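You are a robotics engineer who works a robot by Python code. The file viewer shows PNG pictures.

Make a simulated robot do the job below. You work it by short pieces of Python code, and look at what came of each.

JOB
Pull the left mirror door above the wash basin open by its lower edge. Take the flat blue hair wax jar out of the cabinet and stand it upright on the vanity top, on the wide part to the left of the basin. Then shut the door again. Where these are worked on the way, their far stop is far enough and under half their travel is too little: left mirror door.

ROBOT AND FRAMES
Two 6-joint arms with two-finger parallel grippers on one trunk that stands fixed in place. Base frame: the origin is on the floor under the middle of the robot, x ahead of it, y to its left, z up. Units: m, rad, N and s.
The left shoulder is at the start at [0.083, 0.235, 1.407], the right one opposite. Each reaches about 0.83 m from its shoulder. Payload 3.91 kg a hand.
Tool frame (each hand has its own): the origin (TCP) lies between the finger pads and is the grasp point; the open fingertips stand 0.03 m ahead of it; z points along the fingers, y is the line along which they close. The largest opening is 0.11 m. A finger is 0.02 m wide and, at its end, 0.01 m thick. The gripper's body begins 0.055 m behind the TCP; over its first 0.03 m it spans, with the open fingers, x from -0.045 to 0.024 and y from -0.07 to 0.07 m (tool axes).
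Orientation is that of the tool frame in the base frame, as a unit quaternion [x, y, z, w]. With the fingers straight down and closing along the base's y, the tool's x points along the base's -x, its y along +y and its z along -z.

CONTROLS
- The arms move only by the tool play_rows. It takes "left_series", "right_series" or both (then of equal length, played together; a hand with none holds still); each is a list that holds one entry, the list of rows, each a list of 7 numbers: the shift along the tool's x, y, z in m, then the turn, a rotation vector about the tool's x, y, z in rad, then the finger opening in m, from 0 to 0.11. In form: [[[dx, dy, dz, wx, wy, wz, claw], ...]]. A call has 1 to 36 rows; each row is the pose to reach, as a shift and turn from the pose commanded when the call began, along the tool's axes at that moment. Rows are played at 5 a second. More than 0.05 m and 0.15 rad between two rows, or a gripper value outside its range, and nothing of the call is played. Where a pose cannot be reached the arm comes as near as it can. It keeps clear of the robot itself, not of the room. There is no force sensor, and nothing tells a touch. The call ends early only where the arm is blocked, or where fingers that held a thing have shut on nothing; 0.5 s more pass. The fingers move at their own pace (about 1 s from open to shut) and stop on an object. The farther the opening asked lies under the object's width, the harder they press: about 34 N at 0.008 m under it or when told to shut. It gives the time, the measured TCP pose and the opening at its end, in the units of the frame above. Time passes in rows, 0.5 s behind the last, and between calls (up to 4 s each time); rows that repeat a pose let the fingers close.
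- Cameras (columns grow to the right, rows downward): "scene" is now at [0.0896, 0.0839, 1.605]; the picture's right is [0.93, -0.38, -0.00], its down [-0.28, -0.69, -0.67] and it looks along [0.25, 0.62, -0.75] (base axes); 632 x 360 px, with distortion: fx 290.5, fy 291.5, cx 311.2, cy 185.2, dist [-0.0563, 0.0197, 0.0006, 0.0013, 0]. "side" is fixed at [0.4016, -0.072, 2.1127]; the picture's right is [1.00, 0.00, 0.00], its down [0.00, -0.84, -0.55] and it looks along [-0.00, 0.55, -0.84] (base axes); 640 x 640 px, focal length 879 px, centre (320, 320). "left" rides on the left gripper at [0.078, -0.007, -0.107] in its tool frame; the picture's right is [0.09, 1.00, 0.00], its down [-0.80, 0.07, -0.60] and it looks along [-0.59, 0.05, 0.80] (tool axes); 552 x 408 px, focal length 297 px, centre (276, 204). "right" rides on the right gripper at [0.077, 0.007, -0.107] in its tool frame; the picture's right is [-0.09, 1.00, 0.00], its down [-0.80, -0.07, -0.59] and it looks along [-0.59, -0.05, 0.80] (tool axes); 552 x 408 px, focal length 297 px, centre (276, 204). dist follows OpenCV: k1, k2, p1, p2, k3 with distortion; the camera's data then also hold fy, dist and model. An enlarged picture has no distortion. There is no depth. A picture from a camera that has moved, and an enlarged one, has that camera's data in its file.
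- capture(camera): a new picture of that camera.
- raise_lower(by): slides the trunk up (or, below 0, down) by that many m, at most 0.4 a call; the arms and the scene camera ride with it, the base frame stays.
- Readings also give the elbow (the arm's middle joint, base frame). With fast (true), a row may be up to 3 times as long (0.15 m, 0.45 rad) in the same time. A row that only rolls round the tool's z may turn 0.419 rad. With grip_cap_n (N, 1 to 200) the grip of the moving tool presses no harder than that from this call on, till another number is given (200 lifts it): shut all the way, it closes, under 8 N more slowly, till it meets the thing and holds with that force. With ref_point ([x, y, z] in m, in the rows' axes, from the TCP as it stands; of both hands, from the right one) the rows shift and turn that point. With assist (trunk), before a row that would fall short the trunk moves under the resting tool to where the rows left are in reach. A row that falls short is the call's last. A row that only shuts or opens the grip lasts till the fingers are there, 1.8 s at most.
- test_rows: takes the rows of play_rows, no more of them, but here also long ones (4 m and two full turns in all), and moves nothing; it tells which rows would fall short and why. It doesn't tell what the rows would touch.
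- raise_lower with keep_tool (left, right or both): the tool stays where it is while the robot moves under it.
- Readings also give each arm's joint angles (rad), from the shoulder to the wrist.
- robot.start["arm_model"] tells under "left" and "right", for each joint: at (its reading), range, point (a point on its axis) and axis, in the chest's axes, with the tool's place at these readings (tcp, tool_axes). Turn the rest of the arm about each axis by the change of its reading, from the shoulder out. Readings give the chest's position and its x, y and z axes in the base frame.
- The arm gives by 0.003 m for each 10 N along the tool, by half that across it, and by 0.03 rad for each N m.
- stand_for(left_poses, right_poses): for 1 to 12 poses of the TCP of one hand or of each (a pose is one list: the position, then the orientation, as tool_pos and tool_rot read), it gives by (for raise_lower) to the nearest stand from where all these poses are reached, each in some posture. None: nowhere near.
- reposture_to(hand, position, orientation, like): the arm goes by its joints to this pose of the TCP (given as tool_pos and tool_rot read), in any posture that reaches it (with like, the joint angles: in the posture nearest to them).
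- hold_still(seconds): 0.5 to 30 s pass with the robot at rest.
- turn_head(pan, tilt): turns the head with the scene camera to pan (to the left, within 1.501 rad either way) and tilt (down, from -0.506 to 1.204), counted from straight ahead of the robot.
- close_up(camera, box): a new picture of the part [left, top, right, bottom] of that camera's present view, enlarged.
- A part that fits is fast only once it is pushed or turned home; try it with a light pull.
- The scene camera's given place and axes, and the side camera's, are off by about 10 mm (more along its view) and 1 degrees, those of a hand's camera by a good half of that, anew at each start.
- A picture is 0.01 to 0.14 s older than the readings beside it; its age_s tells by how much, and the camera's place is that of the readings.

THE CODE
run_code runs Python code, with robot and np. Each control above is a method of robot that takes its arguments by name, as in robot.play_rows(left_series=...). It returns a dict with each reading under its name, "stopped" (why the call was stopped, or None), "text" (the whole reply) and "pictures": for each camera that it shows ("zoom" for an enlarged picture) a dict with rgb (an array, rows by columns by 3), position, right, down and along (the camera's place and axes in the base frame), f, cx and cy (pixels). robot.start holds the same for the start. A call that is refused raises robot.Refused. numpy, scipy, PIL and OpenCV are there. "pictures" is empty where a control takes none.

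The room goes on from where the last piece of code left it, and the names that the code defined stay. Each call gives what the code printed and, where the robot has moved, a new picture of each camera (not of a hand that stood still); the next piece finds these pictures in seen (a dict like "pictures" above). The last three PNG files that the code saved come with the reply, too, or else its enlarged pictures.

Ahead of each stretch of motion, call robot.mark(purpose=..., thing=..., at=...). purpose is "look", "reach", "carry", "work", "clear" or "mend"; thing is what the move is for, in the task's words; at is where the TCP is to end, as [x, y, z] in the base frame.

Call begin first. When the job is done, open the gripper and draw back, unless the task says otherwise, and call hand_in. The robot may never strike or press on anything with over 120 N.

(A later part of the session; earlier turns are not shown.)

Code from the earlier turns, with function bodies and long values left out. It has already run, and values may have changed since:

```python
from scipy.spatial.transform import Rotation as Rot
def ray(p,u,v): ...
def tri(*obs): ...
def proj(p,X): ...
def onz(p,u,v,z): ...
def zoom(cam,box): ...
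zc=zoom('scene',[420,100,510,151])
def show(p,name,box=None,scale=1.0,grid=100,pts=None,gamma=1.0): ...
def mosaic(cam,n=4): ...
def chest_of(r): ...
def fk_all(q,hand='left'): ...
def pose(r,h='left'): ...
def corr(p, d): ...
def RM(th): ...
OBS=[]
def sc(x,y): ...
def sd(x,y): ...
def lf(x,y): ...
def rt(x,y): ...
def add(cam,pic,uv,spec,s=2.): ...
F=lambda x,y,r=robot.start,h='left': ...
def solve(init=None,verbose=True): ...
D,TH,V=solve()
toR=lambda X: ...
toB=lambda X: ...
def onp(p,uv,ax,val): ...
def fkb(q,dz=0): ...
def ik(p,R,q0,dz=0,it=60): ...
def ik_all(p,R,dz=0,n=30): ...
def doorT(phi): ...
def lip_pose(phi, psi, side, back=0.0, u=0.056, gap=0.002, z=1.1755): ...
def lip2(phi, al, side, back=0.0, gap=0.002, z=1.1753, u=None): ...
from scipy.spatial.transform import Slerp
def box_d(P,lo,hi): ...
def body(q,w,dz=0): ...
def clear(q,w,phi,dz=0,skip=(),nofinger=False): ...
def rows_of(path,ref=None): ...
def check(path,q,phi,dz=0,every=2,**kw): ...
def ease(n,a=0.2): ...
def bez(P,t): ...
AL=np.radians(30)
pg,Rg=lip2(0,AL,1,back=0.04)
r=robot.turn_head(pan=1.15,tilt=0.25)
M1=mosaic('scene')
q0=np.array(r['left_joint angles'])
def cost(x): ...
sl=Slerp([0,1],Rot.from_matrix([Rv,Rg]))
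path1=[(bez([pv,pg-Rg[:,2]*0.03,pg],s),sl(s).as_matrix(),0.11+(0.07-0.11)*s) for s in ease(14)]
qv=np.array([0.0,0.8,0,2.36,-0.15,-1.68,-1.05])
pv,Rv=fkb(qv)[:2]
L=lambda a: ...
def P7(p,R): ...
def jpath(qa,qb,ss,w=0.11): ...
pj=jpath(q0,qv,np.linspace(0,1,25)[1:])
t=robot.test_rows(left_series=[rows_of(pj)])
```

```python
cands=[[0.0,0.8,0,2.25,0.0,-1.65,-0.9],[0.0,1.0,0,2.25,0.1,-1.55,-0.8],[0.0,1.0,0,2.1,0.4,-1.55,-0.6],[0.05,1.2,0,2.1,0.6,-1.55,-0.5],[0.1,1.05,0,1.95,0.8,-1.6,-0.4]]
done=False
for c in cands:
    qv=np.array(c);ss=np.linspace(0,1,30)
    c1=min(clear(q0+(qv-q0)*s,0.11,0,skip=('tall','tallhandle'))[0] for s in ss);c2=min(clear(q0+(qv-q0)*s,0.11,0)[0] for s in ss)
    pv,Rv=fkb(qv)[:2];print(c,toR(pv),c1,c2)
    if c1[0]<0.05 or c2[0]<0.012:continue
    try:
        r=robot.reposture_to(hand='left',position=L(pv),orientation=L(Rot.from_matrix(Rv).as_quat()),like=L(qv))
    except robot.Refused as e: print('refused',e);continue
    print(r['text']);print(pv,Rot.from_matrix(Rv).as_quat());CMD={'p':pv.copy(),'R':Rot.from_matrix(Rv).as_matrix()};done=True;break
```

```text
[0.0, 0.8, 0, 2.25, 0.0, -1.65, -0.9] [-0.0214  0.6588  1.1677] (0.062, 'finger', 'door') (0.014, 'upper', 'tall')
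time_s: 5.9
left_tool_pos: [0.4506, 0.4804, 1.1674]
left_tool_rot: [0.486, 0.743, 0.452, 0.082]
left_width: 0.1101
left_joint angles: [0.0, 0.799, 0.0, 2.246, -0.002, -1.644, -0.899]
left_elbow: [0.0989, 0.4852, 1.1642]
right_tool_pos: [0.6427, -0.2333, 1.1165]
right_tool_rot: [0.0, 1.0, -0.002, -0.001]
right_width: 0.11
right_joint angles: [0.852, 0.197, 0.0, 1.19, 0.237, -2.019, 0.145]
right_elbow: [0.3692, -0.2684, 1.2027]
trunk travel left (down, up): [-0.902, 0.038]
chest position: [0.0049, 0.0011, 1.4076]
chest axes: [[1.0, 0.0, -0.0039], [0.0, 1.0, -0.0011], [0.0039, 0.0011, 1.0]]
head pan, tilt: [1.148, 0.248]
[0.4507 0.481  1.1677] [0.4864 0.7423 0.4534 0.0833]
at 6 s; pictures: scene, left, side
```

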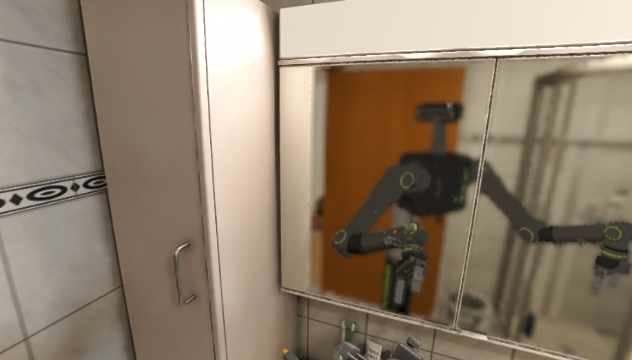

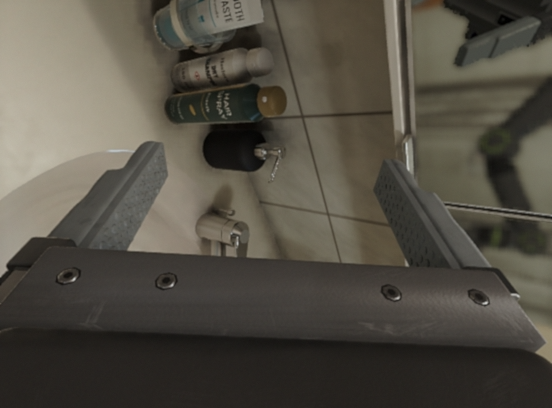

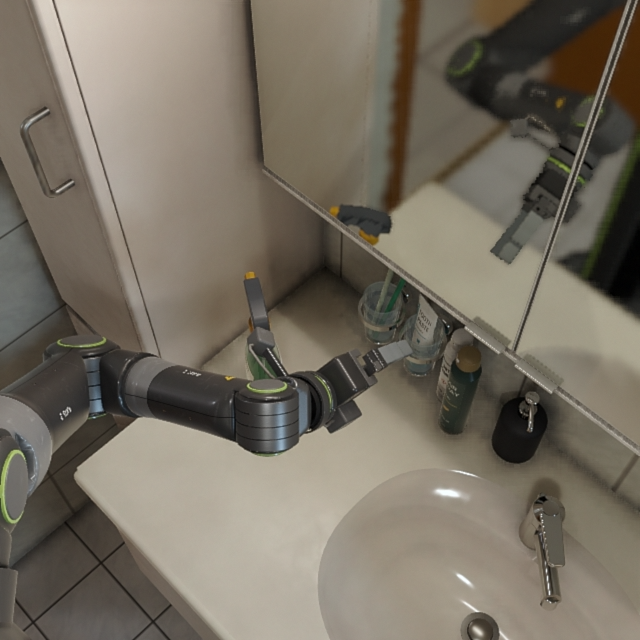

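```python
r2=r;M2={c:mosaic(c) for c in('left','side','scene')}
qn=np.array(r['left_joint angles'])
sl=Slerp([0,1],Rot.from_matrix([CMD['R'],Rg]));print(Rot.from_matrix(CMD['R'].T@Rg).magnitude())
path1=[(bez([CMD['p'],pg-toB([0,0.03,0.005]),pg],s),sl(s).as_matrix(),0.11+(0.07-0.11)*min(1,1.3*s)) for s in ease(15)]
q=check(path1,qn,0)
sw=[(*lip2(np.radians(a),AL,1),0.05) for a in range(0,81,4)]
print(robot.test_rows(left_series=[rows_of(path1+sw)])['text'])
q=check(sw,q,np.radians(np.arange(0,81,4)),nofinger=True)
show(M2['left'],'a.png',[500,0,2208,1100],0.8,gamma=0.7)
show(M2['side'],'b.png',[1300,1200,2000,1750],1.8,50,gamma=0.7)
```

```text
1.5855767304840909
0 [-0.019  0.661  1.167] [ 0.01  0.77  2.24 -0.05 -1.65 -0.95] e0.000 dq0.05 dp0.003 dr0.029 [(0.085, 'finger', 'lip'), (0.093, 'finger', 'door')]
2 [-0.002  0.673  1.161] [ 0.05  0.58  2.16 -0.33 -1.57 -1.19] e0.000 dq0.17 dp0.013 dr0.114 [(0.075, 'finger', 'lip'), (0.086, 'finger', 'door')]
4 [0.017 0.689 1.155] [ 0.08  0.41  2.03 -0.66 -1.37 -1.37] e0.000 dq0.15 dp0.012 dr0.129 [(0.064, 'finger', 'lip'), (0.076, 'finger', 'cabR')]
6 [0.032 0.704 1.15 ] [ 0.09  0.32  1.88 -0.95 -1.18 -1.41] e0.000 dq0.14 dp0.010 dr0.129 [(0.055, 'finger', 'lip'), (0.06, 'finger', 'cabR')]
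8 [0.043 0.718 1.147] [ 0.11  0.29  1.72 -1.24 -1.02 -1.35] e0.000 dq0.15 dp0.008 dr0.129 [(0.046, 'finger', 'lip'), (0.047, 'finger', 'cabR')]
10 [0.051 0.73  1.146] [ 0.12  0.3   1.57 -1.55 -0.94 -1.23] e0.000 dq0.15 dp0.007 dr0.129 [(0.037, 'finger', 'cabR'), (0.039, 'finger', 'lip')]
12 [0.054 0.74  1.146] [ 0.14  0.33  1.43 -1.83 -0.91 -1.09] e0.000 dq0.13 dp0.005 dr0.113 [(0.028, 'finger', 'cabR'), (0.033, 'finger', 'lip')]
14 [0.054 0.744 1.147] [ 0.15  0.35  1.37 -1.95 -0.92 -1.04] e0.000 dq0.03 dp0.001 dr0.028 [(0.025, 'finger', 'cabR'), (0.032, 'finger', 'lip')]
every row is in reach
0 [0.054 0.779 1.167] [ 0.22  0.41  1.31 -1.89 -0.89 -1.04] e0.000 dq0.07 dp0.040 dr0.000 [(0.071, 'body', 'cabR'), (0.077, 'body', 'lip')]
2 [0.045 0.722 1.167] [ 0.04  0.4   1.55 -1.92 -0.79 -1.01] e0.000 dq0.11 dp0.029 dr0.070 [(0.077, 'body', 'lip'), (0.091, 'body', 'door')]
4 [0.028 0.667 1.167] [-0.13  0.4   1.74 -2.   -0.71 -0.9 ] e0.000 dq0.09 dp0.029 dr0.070 [(0.077, 'body', 'lip'), (0.091, 'body', 'door')]
6 [0.004 0.614 1.167] [-0.31  0.43  1.87 -2.13 -0.67 -0.7 ] e0.000 dq0.11 dp0.029 dr0.070 [(0.077, 'body', 'lip'), (0.091, 'body', 'door')]
8 [-0.028  0.566  1.167] [-0.49  0.48  1.96 -2.3  -0.7  -0.45] e0.000 dq0.13 dp0.029 dr0.070 [(0.077, 'body', 'lip'), (0.091, 'body', 'door')]
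10 [-0.066  0.523  1.167] [-0.66  0.57  1.99 -2.45 -0.82 -0.2 ] e0.000 dq0.12 dp0.029 dr0.070 [(0.077, 'body', 'lip'), (0.091, 'body', 'door')]
12 [-0.109  0.485  1.167] [-0.82  0.67  1.97 -2.56 -1.    0.  ] e0.000 dq0.10 dp0.029 dr0.070 [(0.077, 'body', 'lip'), (0.091, 'body', 'door')]
14 [-0.157  0.453  1.167] [-0.96  0.77  1.89 -2.63 -1.23  0.16] e0.000 dq0.12 dp0.029 dr0.070 [(0.077, 'body', 'lip'), (0.091, 'body', 'door')]
16 [-0.21   0.429  1.167] [-1.05  0.85  1.76 -2.69 -1.47  0.29] e0.000 dq0.12 dp0.029 dr0.070 [(0.077, 'body', 'lip'), (0.091, 'body', 'door')]
18 [-0.265  0.412  1.167] [-1.08  0.91  1.58 -2.75 -1.72  0.42] e0.000 dq0.12 dp0.029 dr0.070 [(0.077, 'body', 'lip'), (0.091, 'body', 'door')]
20 [-0.322  0.403  1.167] [-1.06  0.94  1.35 -2.8  -1.97  0.56] e0.000 dq0.13 dp0.029 dr0.070 [(0.077, 'body', 'lip'), (0.091, 'body', 'door')]
at 6 s; pictures: scene, side, a.png, b.png
```

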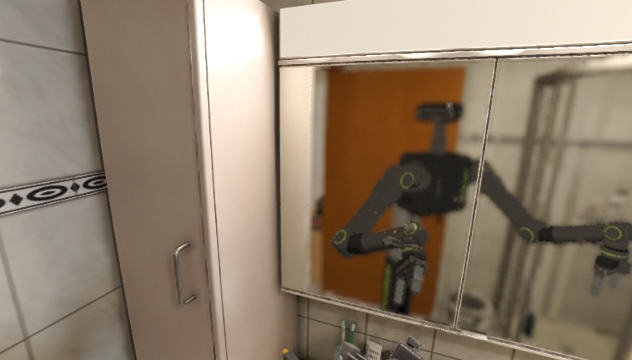

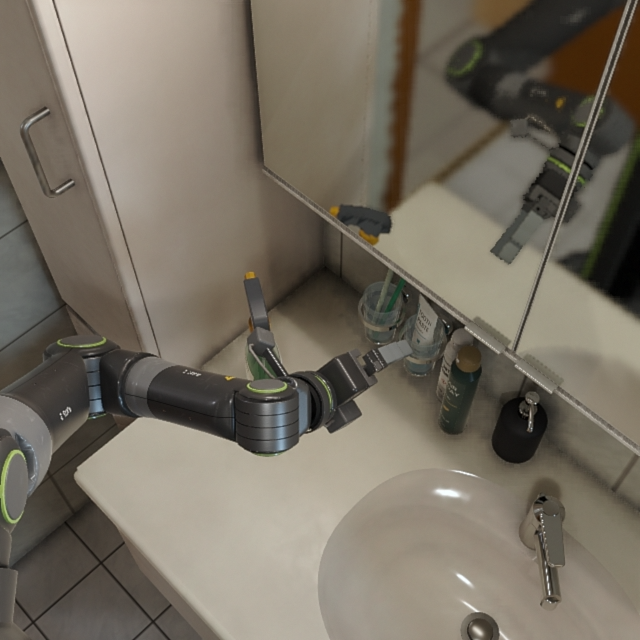

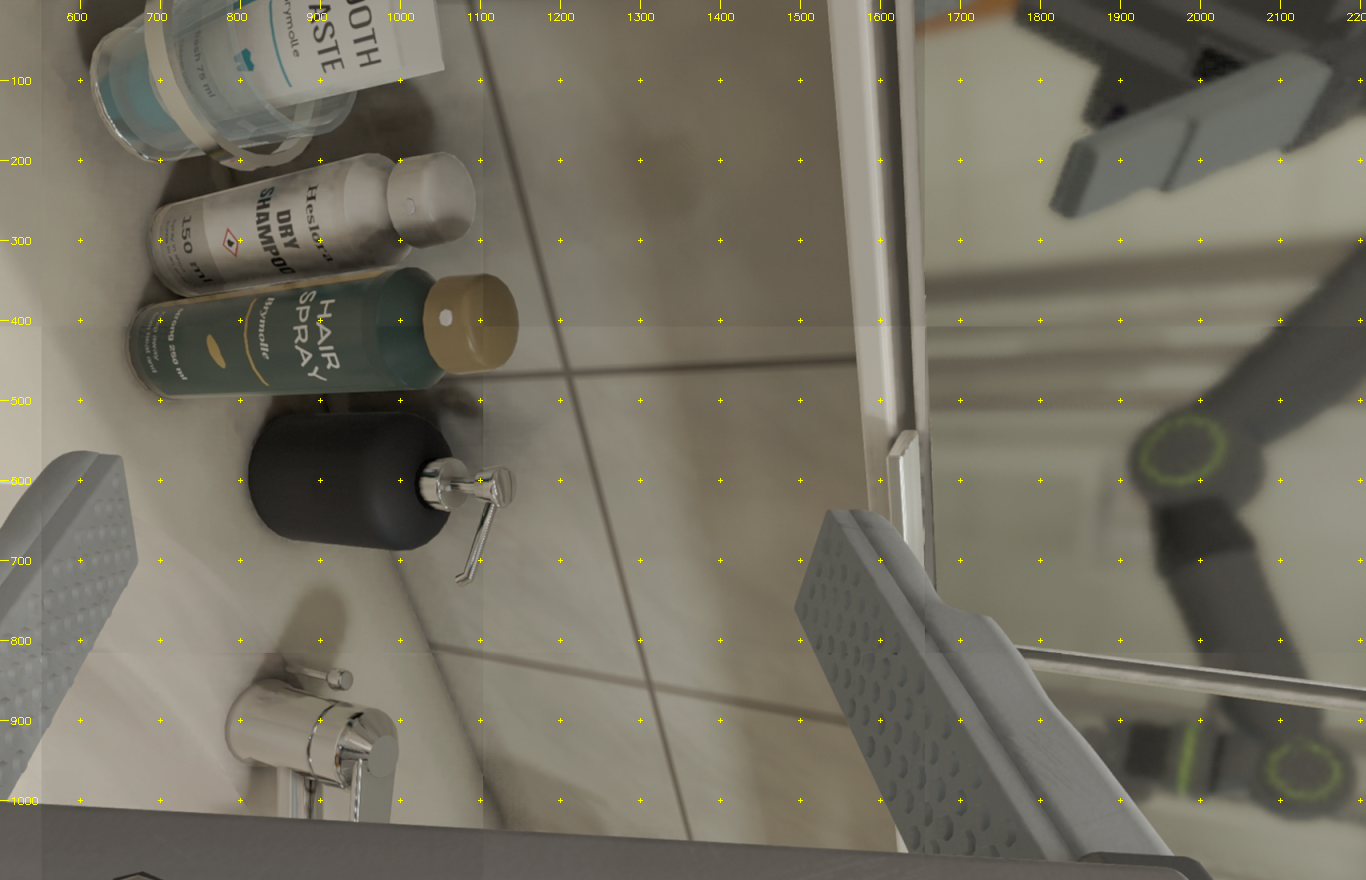

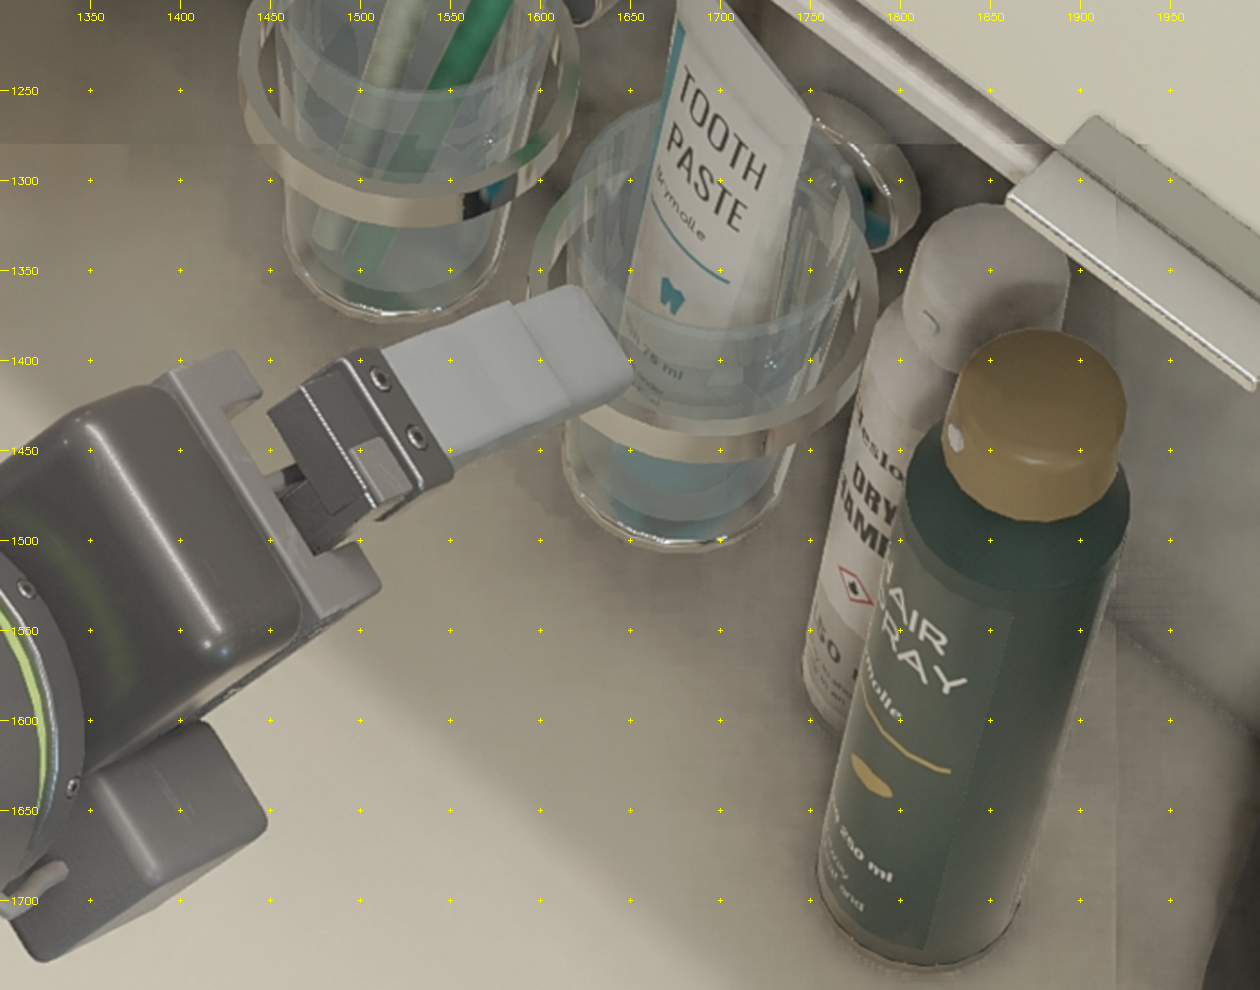

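```python
l2=lambda x,y:(500+x/0.8,y/0.8)
add('left',M2['left'],l2(446,318),('hu','hn','hz'))
add('left',M2['left'],l2(569,374),('g3','nwall','zg'))
add('left',M2['left'],l2(649,684),('g4','nwall','zg'))
add('left',M2['left'],l2(432,647),('g4','nwall','ztop'),3)
add('left',M2['left'],l2(850,359),('g3','nwall',None))
add('left',M2['left'],l2(1200,668),('ue','ndoor',None),3)
add('side',M2['side'],(1640,1384),F(0,.063,r2),6)
s1=lambda x,y:(x/0.55,y/0.55)
add('scene',M1,s1(671,644),('uh','ndoor','zdb'),3);add('scene',M1,s1(1058,740),('ue','ndoor','zdb'),3);add('scene',M1,s1(1156,135),('ugap','ndoor',None),3);add('scene',M1,s1(728,712),('g1','nwall','zg'),3)
D,th_,V=solve(V)
z1=zoom('left',[380,110,440,165]);z2=zoom('side',[240,140,300,200]);z3=zoom('scene',[262,45,322,80])
```

```text
cost 34.485761710631785 theta -45.08566267493041 0.13547321046799685
{'scene': array([-0.0098, -0.0009,  0.0226,  0.0109, -0.0071, -0.0206]), 'side': array([-0.0016, -0.0039,  0.0001,  0.0127,  0.0023,  0.0114]), 'left': array([ 0.0007, -0.0026,  0.0019, -0.0074,  0.0026,  0.0065]), 'right': array([ 0.0068, -0.0012,  0.0154, -0.0081,  0.0097,  0.0146])}
{'cn': (0.7653, 0.0027), 'cu': (0.5315, 0.0028), 'cz': (0.8095, 0.0036), 'dn': (0.674, 0.0023), 'du': (0.2478, 0.0026), 'dz': (0.6736, 0.0052), 'fn-1': (0.1568, 0.0049), 'fn-2': (-0.0402, 0.0056), 'fn0': (0.3545, 0.0046), 'fn1': (0.5553, 0.0048), 'fn2': (0.7566, 0.006), 'fu-1': (0.8472, 0.0082), 'fu-2': (1.0463, 0.009), 'fu-3': (1.245, 0.0104), 'fu0': (0.6475, 0.0079), 'g1': (-0.3335, 0.0025), 'g2': (-0.133, 0.0027), 'g3': (0.0689, 0.0021), 'g4': (0.2693, 0.0026), 'g5': (0.4683, 0.0033), 'hn': (0.852, 0.0019), 'hu': (-0.0005, 0.0019), 'hz': (1.0082, 0.002), 'ndoor': (0.8145, 0.0013), 'nlip': (0.801, 0.0012), 'nwall': (0.955, 0.0019), 'uLl': (0.0259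, 0.0018), 'uLr': (0.0813, 0.0018), 'uRl': (0.1062, 0.0018), 'uRr': (0.1613, 0.0019), 'ue': (0.0911, 0.0018), 'ugap': (0.093, 0.0019), 'uh': (-0.3592, 0.0024), 'uside': (-0.3736, 0.0029), 'vf': (0.3781, 0.0017), 'vl': (-0.3726, 0.0027), 'vr': (0.5521, 0.0027), 'zdb': (1.1802, 0.0013), 'zg': (0.9796, 0.0017), 'zlip': (1.1794, 0.0011), 'ztop': (0.7993, 0.0026)}
at 6 s; pictures: 174_zoom.png, 175_zoom.png, 176_zoom.png
```

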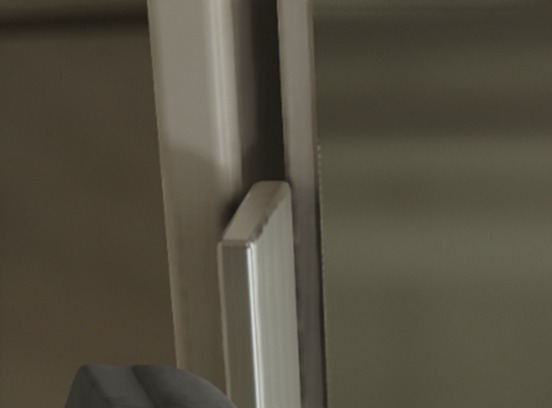

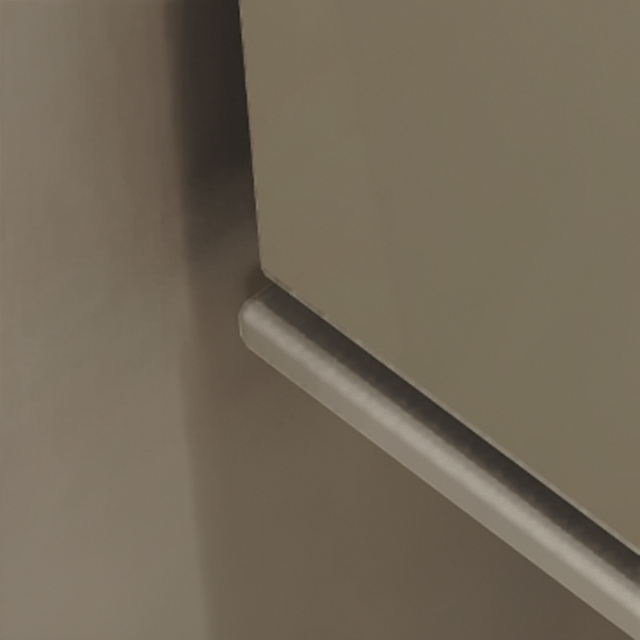

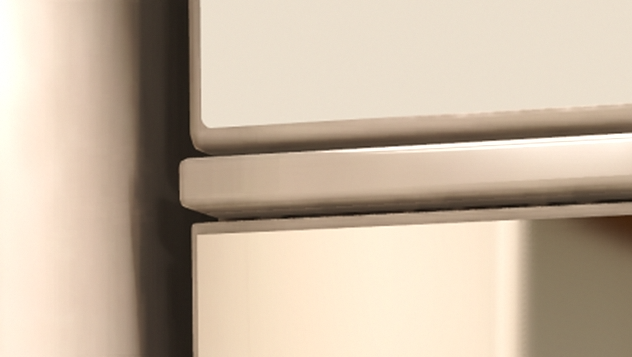

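```python
add('left',z1,(254,243),('uLl','nlip','zlip'),4);add('left',z1,(219,241),('uLl','nlip','zlipb'),4);add('left',z1,(290,181),('uLl','ndoor','zlip'),6)
add('side',z2,(261,273),('uh','ndoor','zdb'),6)
add('side',z2,(400,467),(None,'npan','zpanb'),5);add('left',z1,(160,170),(None,'npan','zpanb'),4);add('scene',zc,(500,246),(None,'npan','zpanb'),3)
D,th_,V=solve(V,False);print(np.degrees(th_),{k:round(V[k],4) for k in('uLl','uLr','uRl','nlip','ndoor','npan','zpanb','zlip','zlipb','uh','ztop')})
TH=th_;RR=RM(TH);ULIP=0.5*(V['uLl']+V['uLr']);ZL=0.5*(V['zlip']+V['zlipb']);HINGE=np.array([V['uh'],V['ndoor']+0.003])
def play(path,**kw):
    global CMD,r
    r=robot.play_rows(left_series=[rows_of(path)],**kw)
    p,R=pose(r)
    if r['stopped'] is None: CMD={'p':path[-1][0].copy(),'R':Rot.from_matrix(path[-1][1]).as_matrix()}
    print('stopped',r['stopped'],'t',r['time_s'],'room',toR(p),'err',toR(p-path[-1][0]),'rot err',toR(Rot.from_matrix(R@path[-1][1].T).as_rotvec()),'w',r['left_width'],'q',r['left_joint angles'],'chest',r['chest position'])
    for k in r:
        if k not in robot.start: print(k,r[k])
    return r
pg,Rg=lip2(0,AL,1,back=0.04,z=ZL)
sl=Slerp([0,1],Rot.from_matrix([CMD['R'],Rg]))
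path1=[(bez([CMD['p'],pg-toB([0,0.03,0.005]),pg],s),sl(s).as_matrix(),0.11+(0.068-0.11)*min(1,1.3*s)) for s in ease(15)]
robot.mark(purpose='reach',thing='lower edge of the left mirror door',at=L(lip2(0,AL,1,z=ZL)[0]))
r=play(path1)
```

```text
-45.13272362631882 {'uLl': np.float64(0.0241), 'uLr': np.float64(0.0797), 'uRl': np.float64(0.1045), 'nlip': np.float64(0.8), 'ndoor': np.float64(0.8133), 'npan': np.float64(0.8101), 'zpanb': np.float64(1.1693), 'zlip': np.float64(1.1813), 'zlipb': np.float64(1.1782), 'uh': np.float64(-0.36), 'ztop': np.float64(0.8025)}
stopped None t 9.1 room [0.0524 0.7461 1.1509] err [ 0.0005  0.0004 -0.0003] rot err [-0.0014  0.0016 -0.0015] w 0.0683 q [0.152, 0.36, 0.0, 1.377, -1.937, -0.911, -1.045] chest [0.0057, 0.0021, 1.4077]
left joints allow a turn about the tool's z of [1.92, -4.014]
at 9 s; pictures: scene, left, side
```

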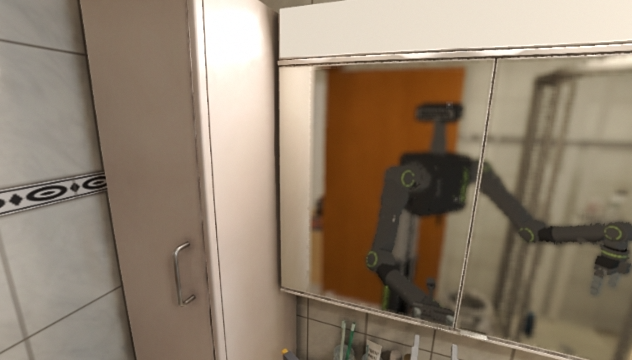

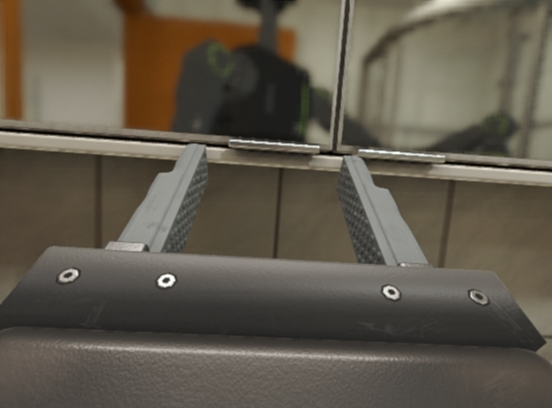

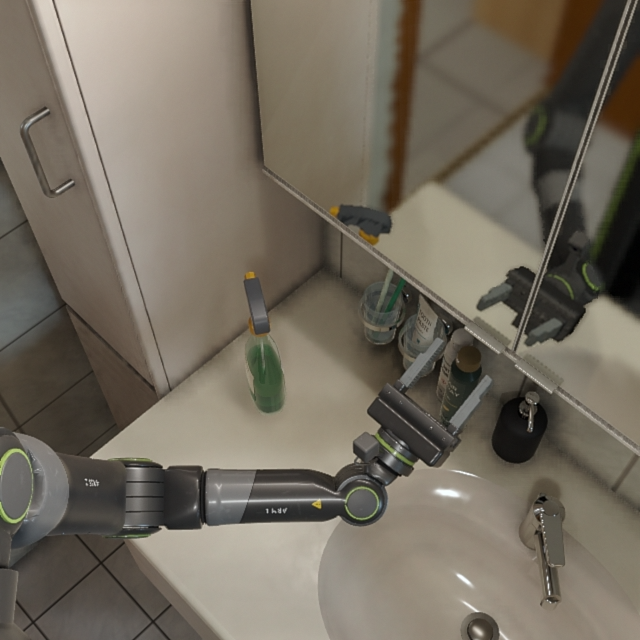

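```python
r3=r
z3l=zoom('left',[180,85,380,233]);z3s=zoom('side',[420,300,530,410]);z3c=zoom('scene',[400,309,490,360])
w=r['left_width']/2
def marks(z,c): 
    q=corr(z,D[c]);return [proj(q,F(x,y,r)) for x in(.01,-.01) for y in(-w,w)]+[proj(q,toB([V[a],V[b],V['zlip']])) for a in('uLl','uLr') for b in('nlip','ndoor')]
for z,c,n in((z3l,'left','a'),(z3s,'side','b'),(z3c,'scene','c')):
    m=marks(z,c);print(c,np.round(m).tolist());show(z,n+'.png',None,2,50,m,0.8)
```

```text
left [[69.0, 179.0], [445.0, 206.0], [75.0, 273.0], [423.0, 296.0], [125.0, 159.0], [132.0, 163.0], [377.0, 177.0], [367.0, 180.0]]
side [[139.0, 249.0], [385.0, 440.0], [159.0, 263.0], [402.0, 452.0], [260.0, 157.0], [299.0, 121.0], [462.0, 309.0], [500.0, 272.0]]
scene [[145.0, 190.0], [366.0, 251.0], [140.0, 212.0], [357.0, 272.0], [167.0, 115.0], [167.0, 91.0], [339.0, 159.0], [336.0, 133.0]]
at 9 s; pictures: a.png, b.png, c.png
```

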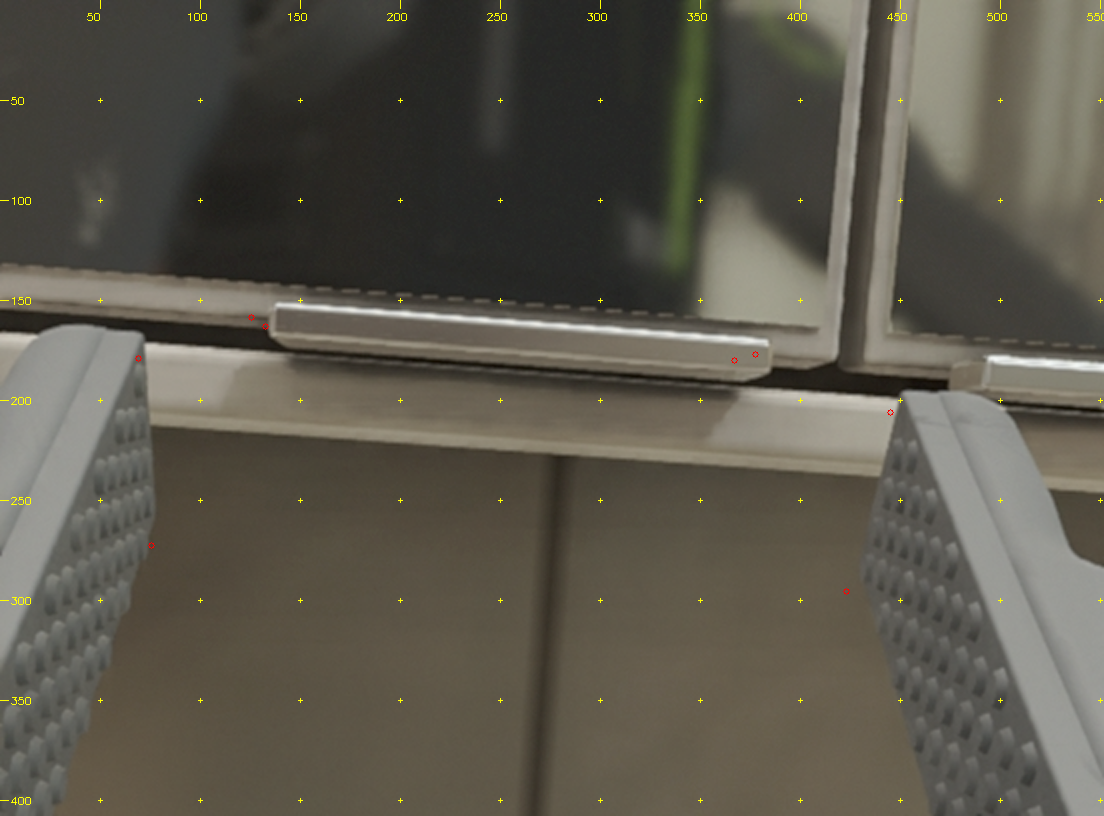

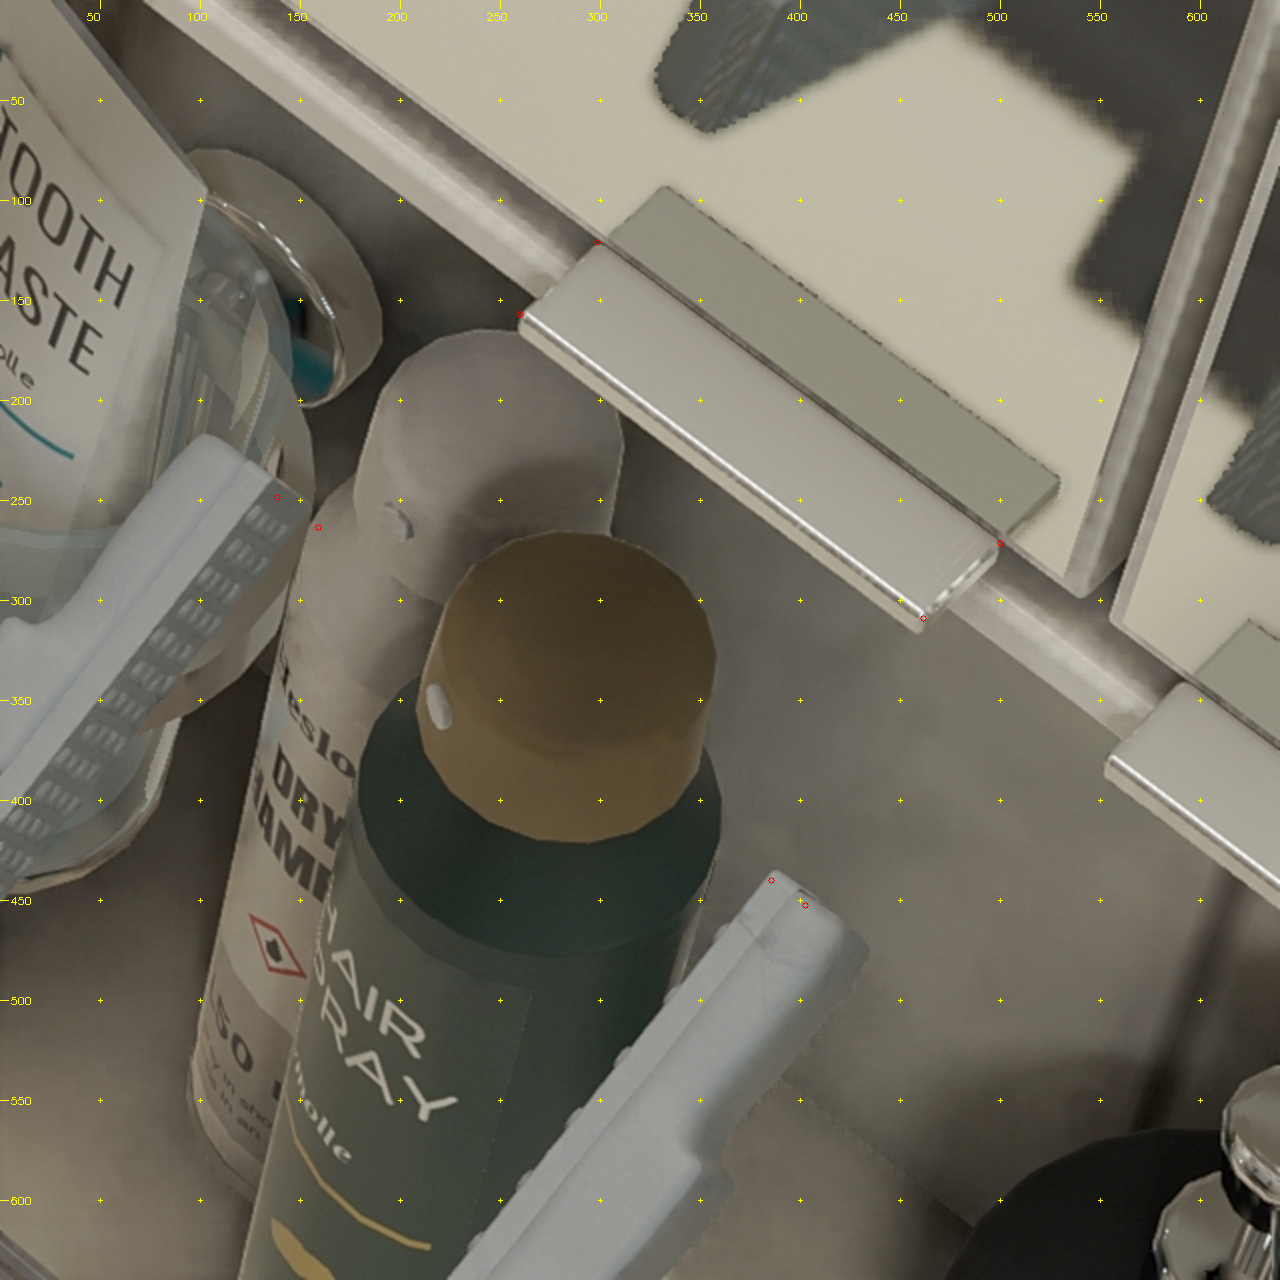

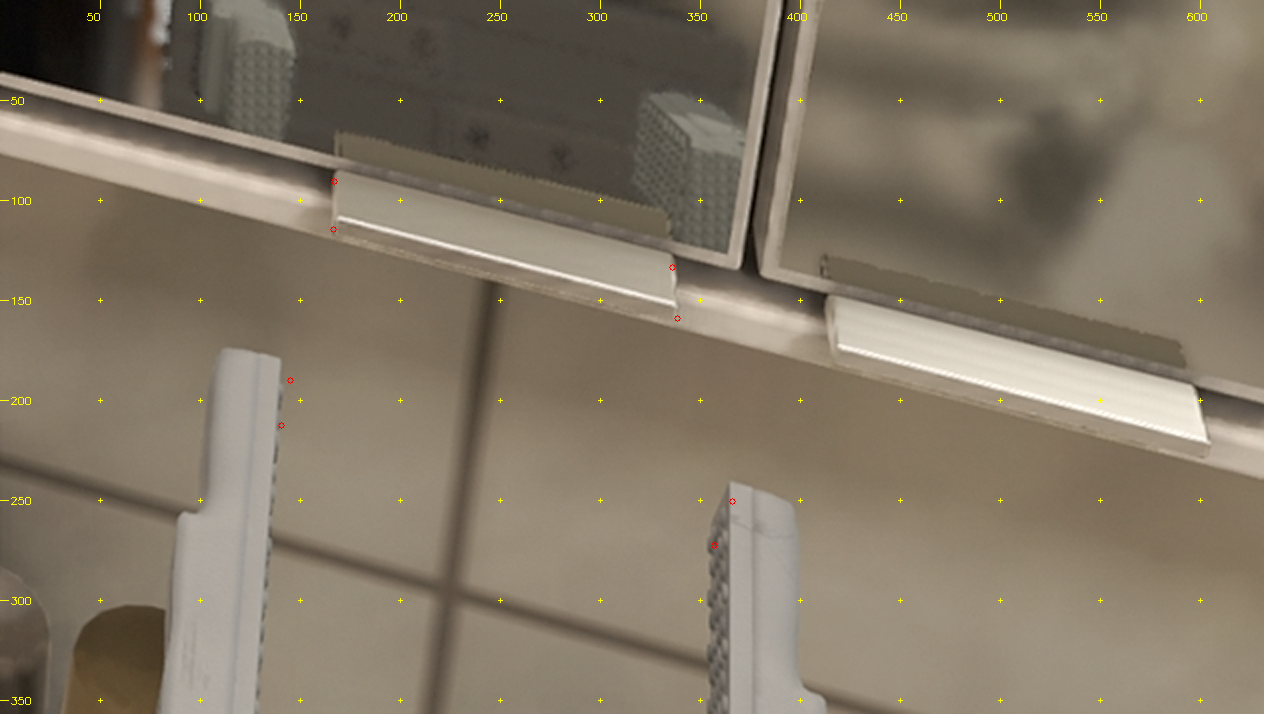

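```python
for i,o in enumerate(OBS[:11]):
    h='right' if o[0]=='right' else 'left';p_,R_=pose(robot.start,h);loc=R_.T@(o[3]-p_);loc[1]=np.sign(loc[1])*0.0558;OBS[i]=(o[0],o[1],o[2],p_+R_@loc,o[4])
w=r3['left_width']/2+0.0007
for (x,y),uv in {(.01,-w):(71.5,166),(.01,w):(451,195),(-.01,-w):(77,260),(-.01,w):(431,286)}.items(): add('left',z3l,uv,F(x,y,r3),2)
for (x,y),uv in {(.01,-w):(136,240),(.01,w):(387,433),(-.01,-w):(156,256)}.items(): add('side',z3s,uv,F(x,y,r3),3)
for (x,y),uv in {(.01,-w):(140,179),(.01,w):(365,241)}.items(): add('scene',z3c,uv,F(x,y,r3),4)
add('left',z3l,(136,150),('uLl','nlip','zlip'));add('left',z3l,(385,168),('uLr','nlip','zlip'));add('left',z3l,(135,168),('uLl','nlip','zlipb'));add('left',z3l,(385,186),('uLr','nlip','zlipb'));add('left',z3l,(492,176),('uRl','nlip','zlip'))
add('left',z3l,(273,320),('g3','nwall',None));add('left',z3l,(280,227),(None,'npan','zpanb'))
add('scene',z3c,(166,108),('uLl','nlip','zlip'),4);add('scene',z3c,(338,153),('uLr','nlip','zlip'),4)
D,th_,V=solve(V,True)
for y,a,b,c in((-w,(71.5,166),(136,240),(140,179)),(w,(451,195),(387,433),(365,241))):
    X,e=tri((corr(z3l,D['left']),*a),(corr(z3s,D['side']),*b));print('tip',RM(th_).T@X,e,RM(th_).T@F(.01,y,r3))
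for a,b in(((136,150),(260,157)),((385,168),(462,309))):
    X,e=tri((corr(z3l,D['left']),*a),(corr(z3s,D['side']),*b));print('lip',RM(th_).T@X,e)
```

```text
cost 64.53454741006992 theta -45.08592854824842 0.1057836818170087
{'scene': array([-0.0102,  0.0006,  0.0204,  0.0121, -0.0073, -0.0216]), 'side': array([-0.0016, -0.0042,  0.0002,  0.0122,  0.0017,  0.011 ]), 'left': array([ 0.    ,  0.    ,  0.0011, -0.0037,  0.0024,  0.0058]), 'right': array([ 0.007 , -0.0009,  0.0134, -0.0076,  0.0087,  0.0141])}
{'cn': (0.7636, 0.0025), 'cu': (0.5309, 0.0025), 'cz': (0.8113, 0.0034), 'dn': (0.6721, 0.002), 'du': (0.2474, 0.0021), 'dz': (0.676, 0.0047), 'fn-1': (0.1548, 0.0046), 'fn-2': (-0.0426, 0.0053), 'fn0': (0.3528, 0.0044), 'fn1': (0.5538, 0.0046), 'fn2': (0.7553, 0.0057), 'fu-1': (0.8472, 0.0075), 'fu-2': (1.0466, 0.0082), 'fu-3': (1.2455, 0.0095), 'fu0': (0.6471, 0.0073), 'g1': (-0.3336, 0.0021), 'g2': (-0.1332, 0.0025), 'g3': (0.0688, 0.0018), 'g4': (0.2689, 0.0021), 'g5': (0.468, 0.0026), 'hn': (0.8506, 0.0014), 'hu': (-0.0004, 0.0016), 'hz': (1.0085, 0.0015), 'ndoor': (0.8127, 0.0004), 'nlip': (0.7995, 0.0004), 'npan': (0.8114, 0.0011), 'nwall': (0.9535, 0.0012), 'uLl': (0.0259, 0.0014), 'uLr': (0.0815, 0.0015), 'uRl': (0.106, 0.0015), 'uRr': (0.1611, 0.0015), 'ue': (0.0912, 0.0015), 'ugap': (0.093, 0.0017), 'uh': (-0.3593, 0.0019), 'uside': (-0.3738, 0.0025), 'vf': (0.3771, 0.0015), 'vl': (-0.3722, 0.0023), 'vr': (0.5516, 0.0024), 'zdb': (1.1818, 0.0007), 'zg': (0.9803, 0.0011), 'zlip': (1.1814, 0.0003), 'zlipb': (1.1778, 0.0003), 'zpanb': (1.1676, 0.0005), 'ztop': (0.8003, 0.0019)}
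('left', array([0.3394, 0.3444, 1.462 ]), array([ 0.9, -4.5]))
('left', array([0.3594, 0.3444, 1.462 ]), array([ 0.9, -3.6]))
('left', array([0.3394, 0.456 , 1.4622]), array([ 2.1, -4.6]))
('left', array([0.3594, 0.456 , 1.4622]), array([ 1.8, -3.7]))
tip [0.0183 0.7674 1.1751] [0.0, 0.0] [0.0183 0.7672 1.1746]
tip [0.0879 0.7675 1.175 ] [0.0002, 0.0002] [0.088  0.767  1.1745]
lip [0.026  0.7992 1.1816] [0.0002, 0.0002]
lip [0.0814 0.7992 1.1816] [0.0001, 0.0001]
at 9 s; pictures: none, as the robot has not moved
```

```python
TH=th_;RR=RM(TH);ULIP=0.5*(V['uLl']+V['uLr']);ZL=1.1783;HINGE=np.array([V['uh']+0.003,V['ndoor']+0.008]);GAP=0.0035
G=lambda a,back=0:lip2(np.radians(a),AL,1,back=back,z=ZL,gap=GAP)
p1,R1=G(0)
path=[(CMD['p']+(p1-CMD['p'])*s,R1,0.068) for s in(0.2,0.5,0.8,0.95,1.0)]+[(p1,R1,0.045)]
robot.mark(purpose='reach',thing='lower edge of the left mirror door',at=L(p1))
r=play(path);r4=r
z4s=zoom('side',[440,295,540,395]);z4l=zoom('left',[190,110,370,243]);z4h=zoom('side',[240,140,300,200])
```

```text
stopped None t 11.3 room [0.0536 0.7769 1.1692] err [-0.0001 -0.0013 -0.0006] rot err [-0.0069  0.0001 -0.0006] w 0.056 q [0.218, 0.415, 0.0, 1.321, -1.874, -0.885, -1.052] chest [0.005, 0.0011, 1.408]
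left joints allow a turn about the tool's z of [1.92, -4.014]
at 11 s; pictures: scene, left, side, 183_zoom.png, 184_zoom.png, 185_zoom.png
```

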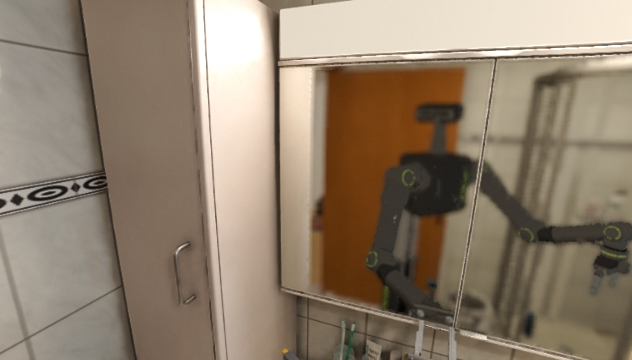

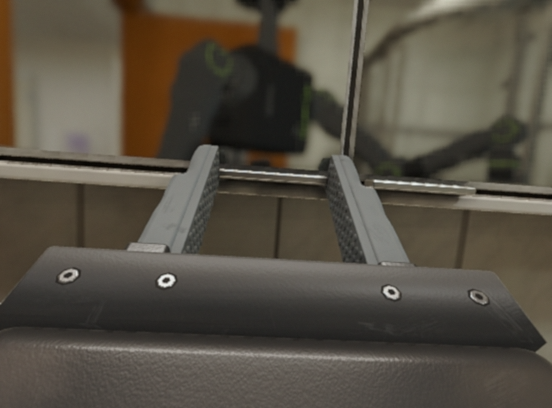

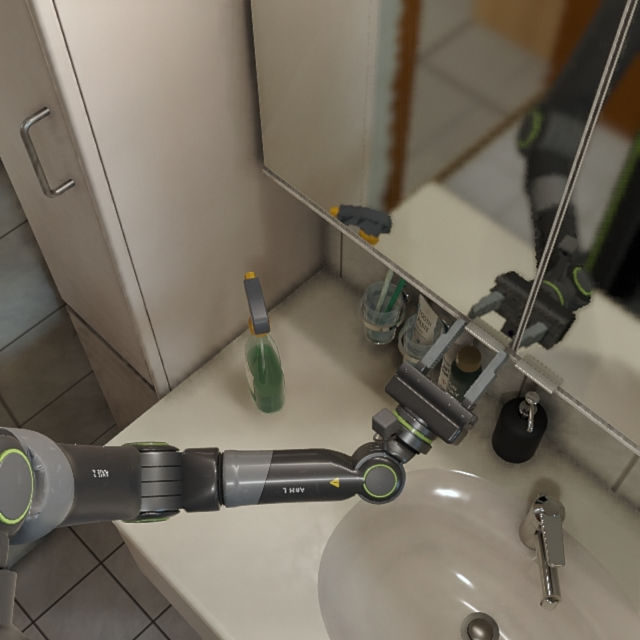

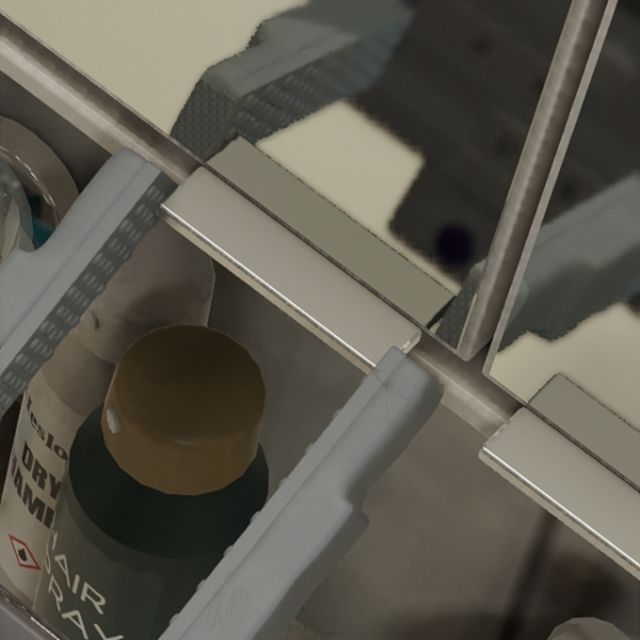

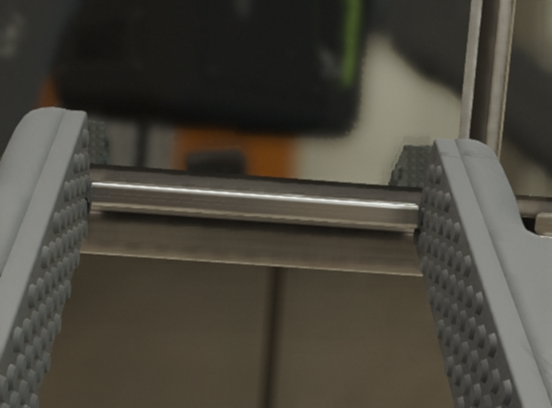

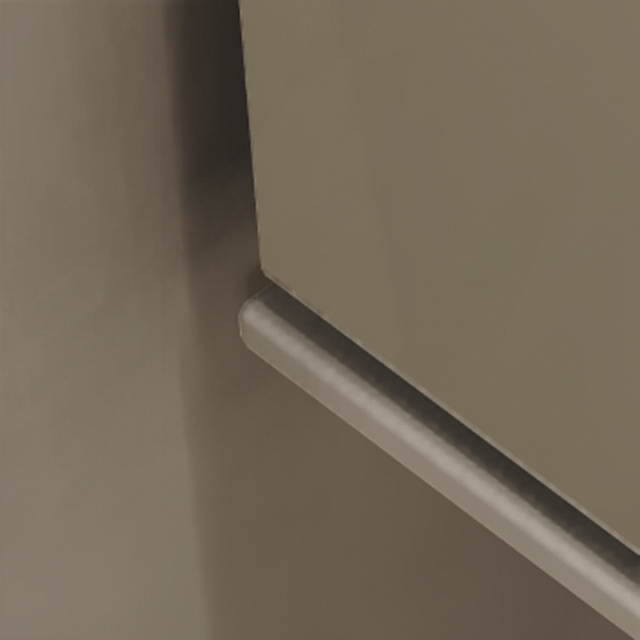

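```python
robot.mark(purpose='work',thing='left mirror door',at=L(G(76)[0]))
path=[(*G(a),0.045) for a in(0.4,1.3,3,5.5,8.5,11.5,14.5,17.5,20,21.5,22)]
r=play(path);r5=r
u_,v_=proj(corr(seen['side'],D['side']),pose(r)[0]+pose(r)[1][:,2]*0.025)
z5s=zoom('side',[u_-50,v_-50,u_+50,v_+50]);z5l=zoom('left',[190,110,370,243]);z5h=zoom('side',[240,140,300,200])
```

```text
stopped None t 14.0 room [0.0111 0.6251 1.1696] err [ 0.0031 -0.0027 -0.0002] rot err [-0.0064  0.0028  0.0007] w 0.056 q [-0.265, 0.419, 0.0, 1.85, -2.082, -0.675, -0.764] chest [0.0058, 0.0003, 1.4068]
left joints allow a turn about the tool's z of [2.269, -3.665]
at 14 s; pictures: scene, left, side, 188_zoom.png, 189_zoom.png, 190_zoom.png
```

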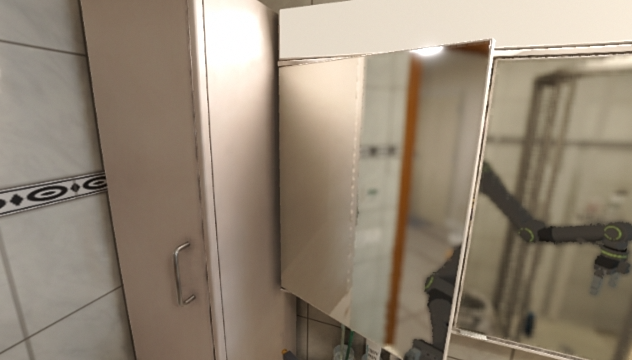

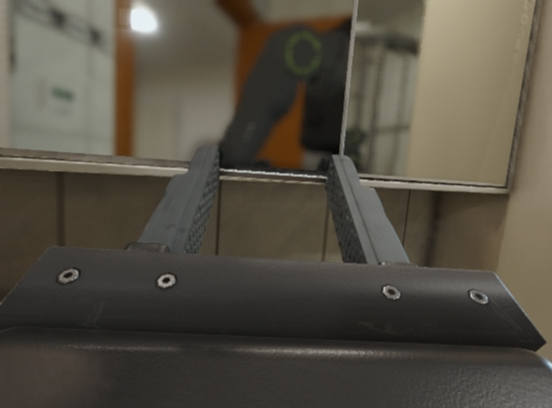

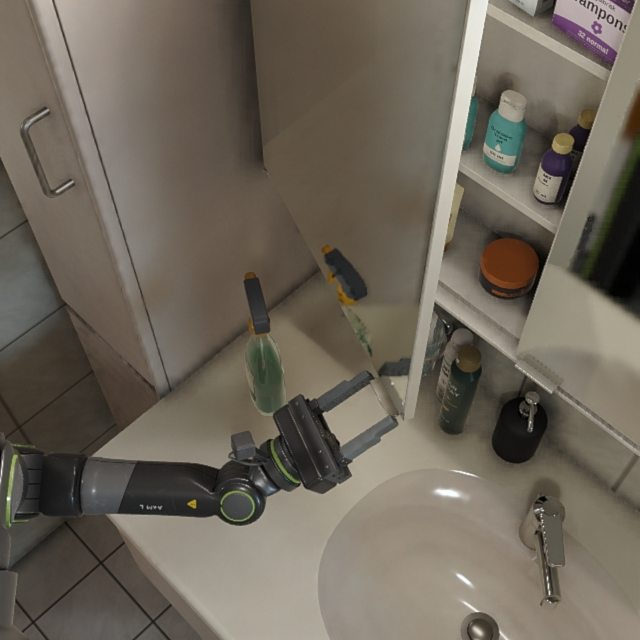

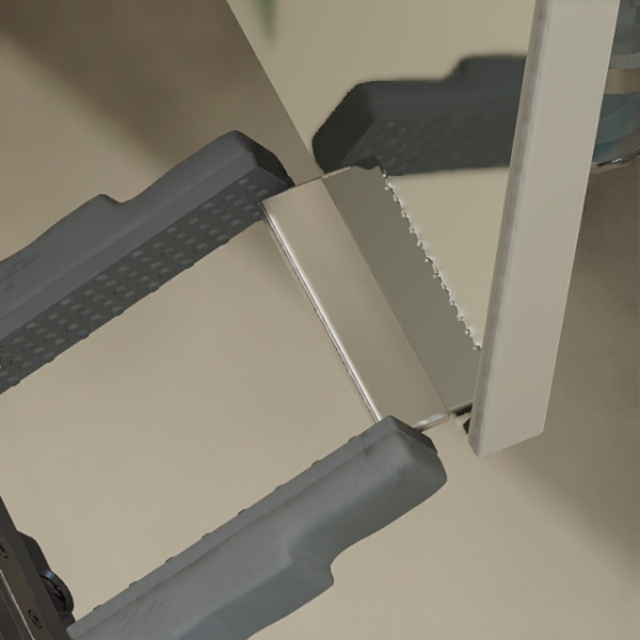

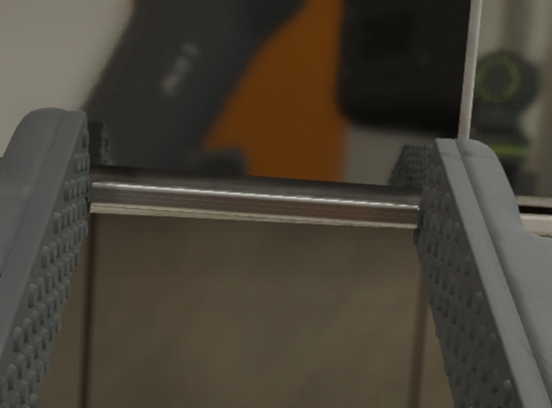

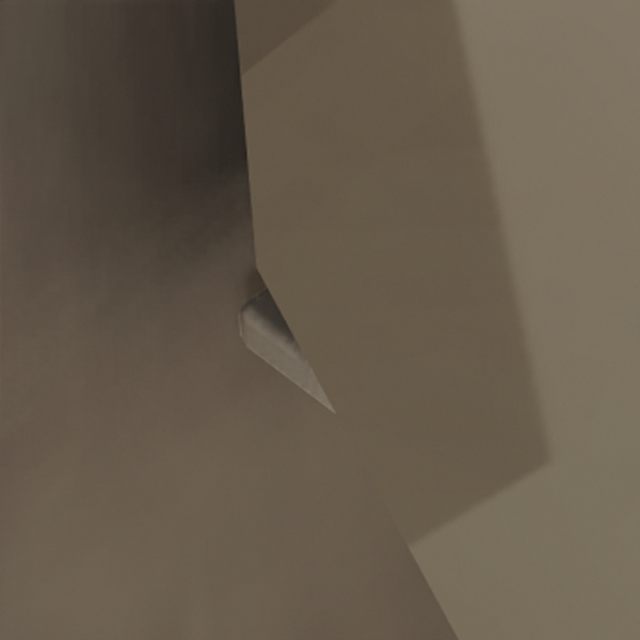

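```python
cs=lambda z:corr(z,D['side'])
c0=onp(cs(z4h),(261,273),2,V['zdb']);c1=onp(cs(z5h),(256,267),2,V['zdb'])
e0=onp(cs(z4s),(465,361),2,V['zdb']);e1=onp(cs(z5s),(478,457),2,V['zdb'])
l0=onp(cs(z4s),(160,206),2,V['zlip']);l1=onp(cs(z5s),(262,201),2,V['zlip'])
print(c0,c1,e0,e1,l0,l1,'thick',np.linalg.norm(onp(cs(z5s),(544,432),2,V['zdb'])-e1))
ph=np.arctan2(*(e0-c0)[1::-1])-np.arctan2(*(e1-c1)[1::-1]);print(np.degrees(ph))
R2=RM(-ph)[:2,:2]
for a,b in((c0,c1),(e0,e1),(l0,l1),(toR(F(0,0,r4)),toR(F(0,0,r5)))):
    print(np.linalg.solve(np.eye(2)-R2,b[:2]-R2@a[:2]))
print(HINGE)
```

```text
[-0.3598  0.8134  1.1818] [-0.3611  0.8137  1.1818] [0.0919 0.8126 1.1818] [0.0595 0.6445 1.1818] [0.0263 0.7993 1.1814] [-0.0063  0.6567  1.1814] thick 0.013557104603735135
21.805780162370166
[-0.3597  0.8169]
[-0.3605  0.8124]
[-0.3601  0.8126]
[-0.3618  0.8111]
[-0.3563  0.8207]
at 14 s; pictures: none, as the robot has not moved
```

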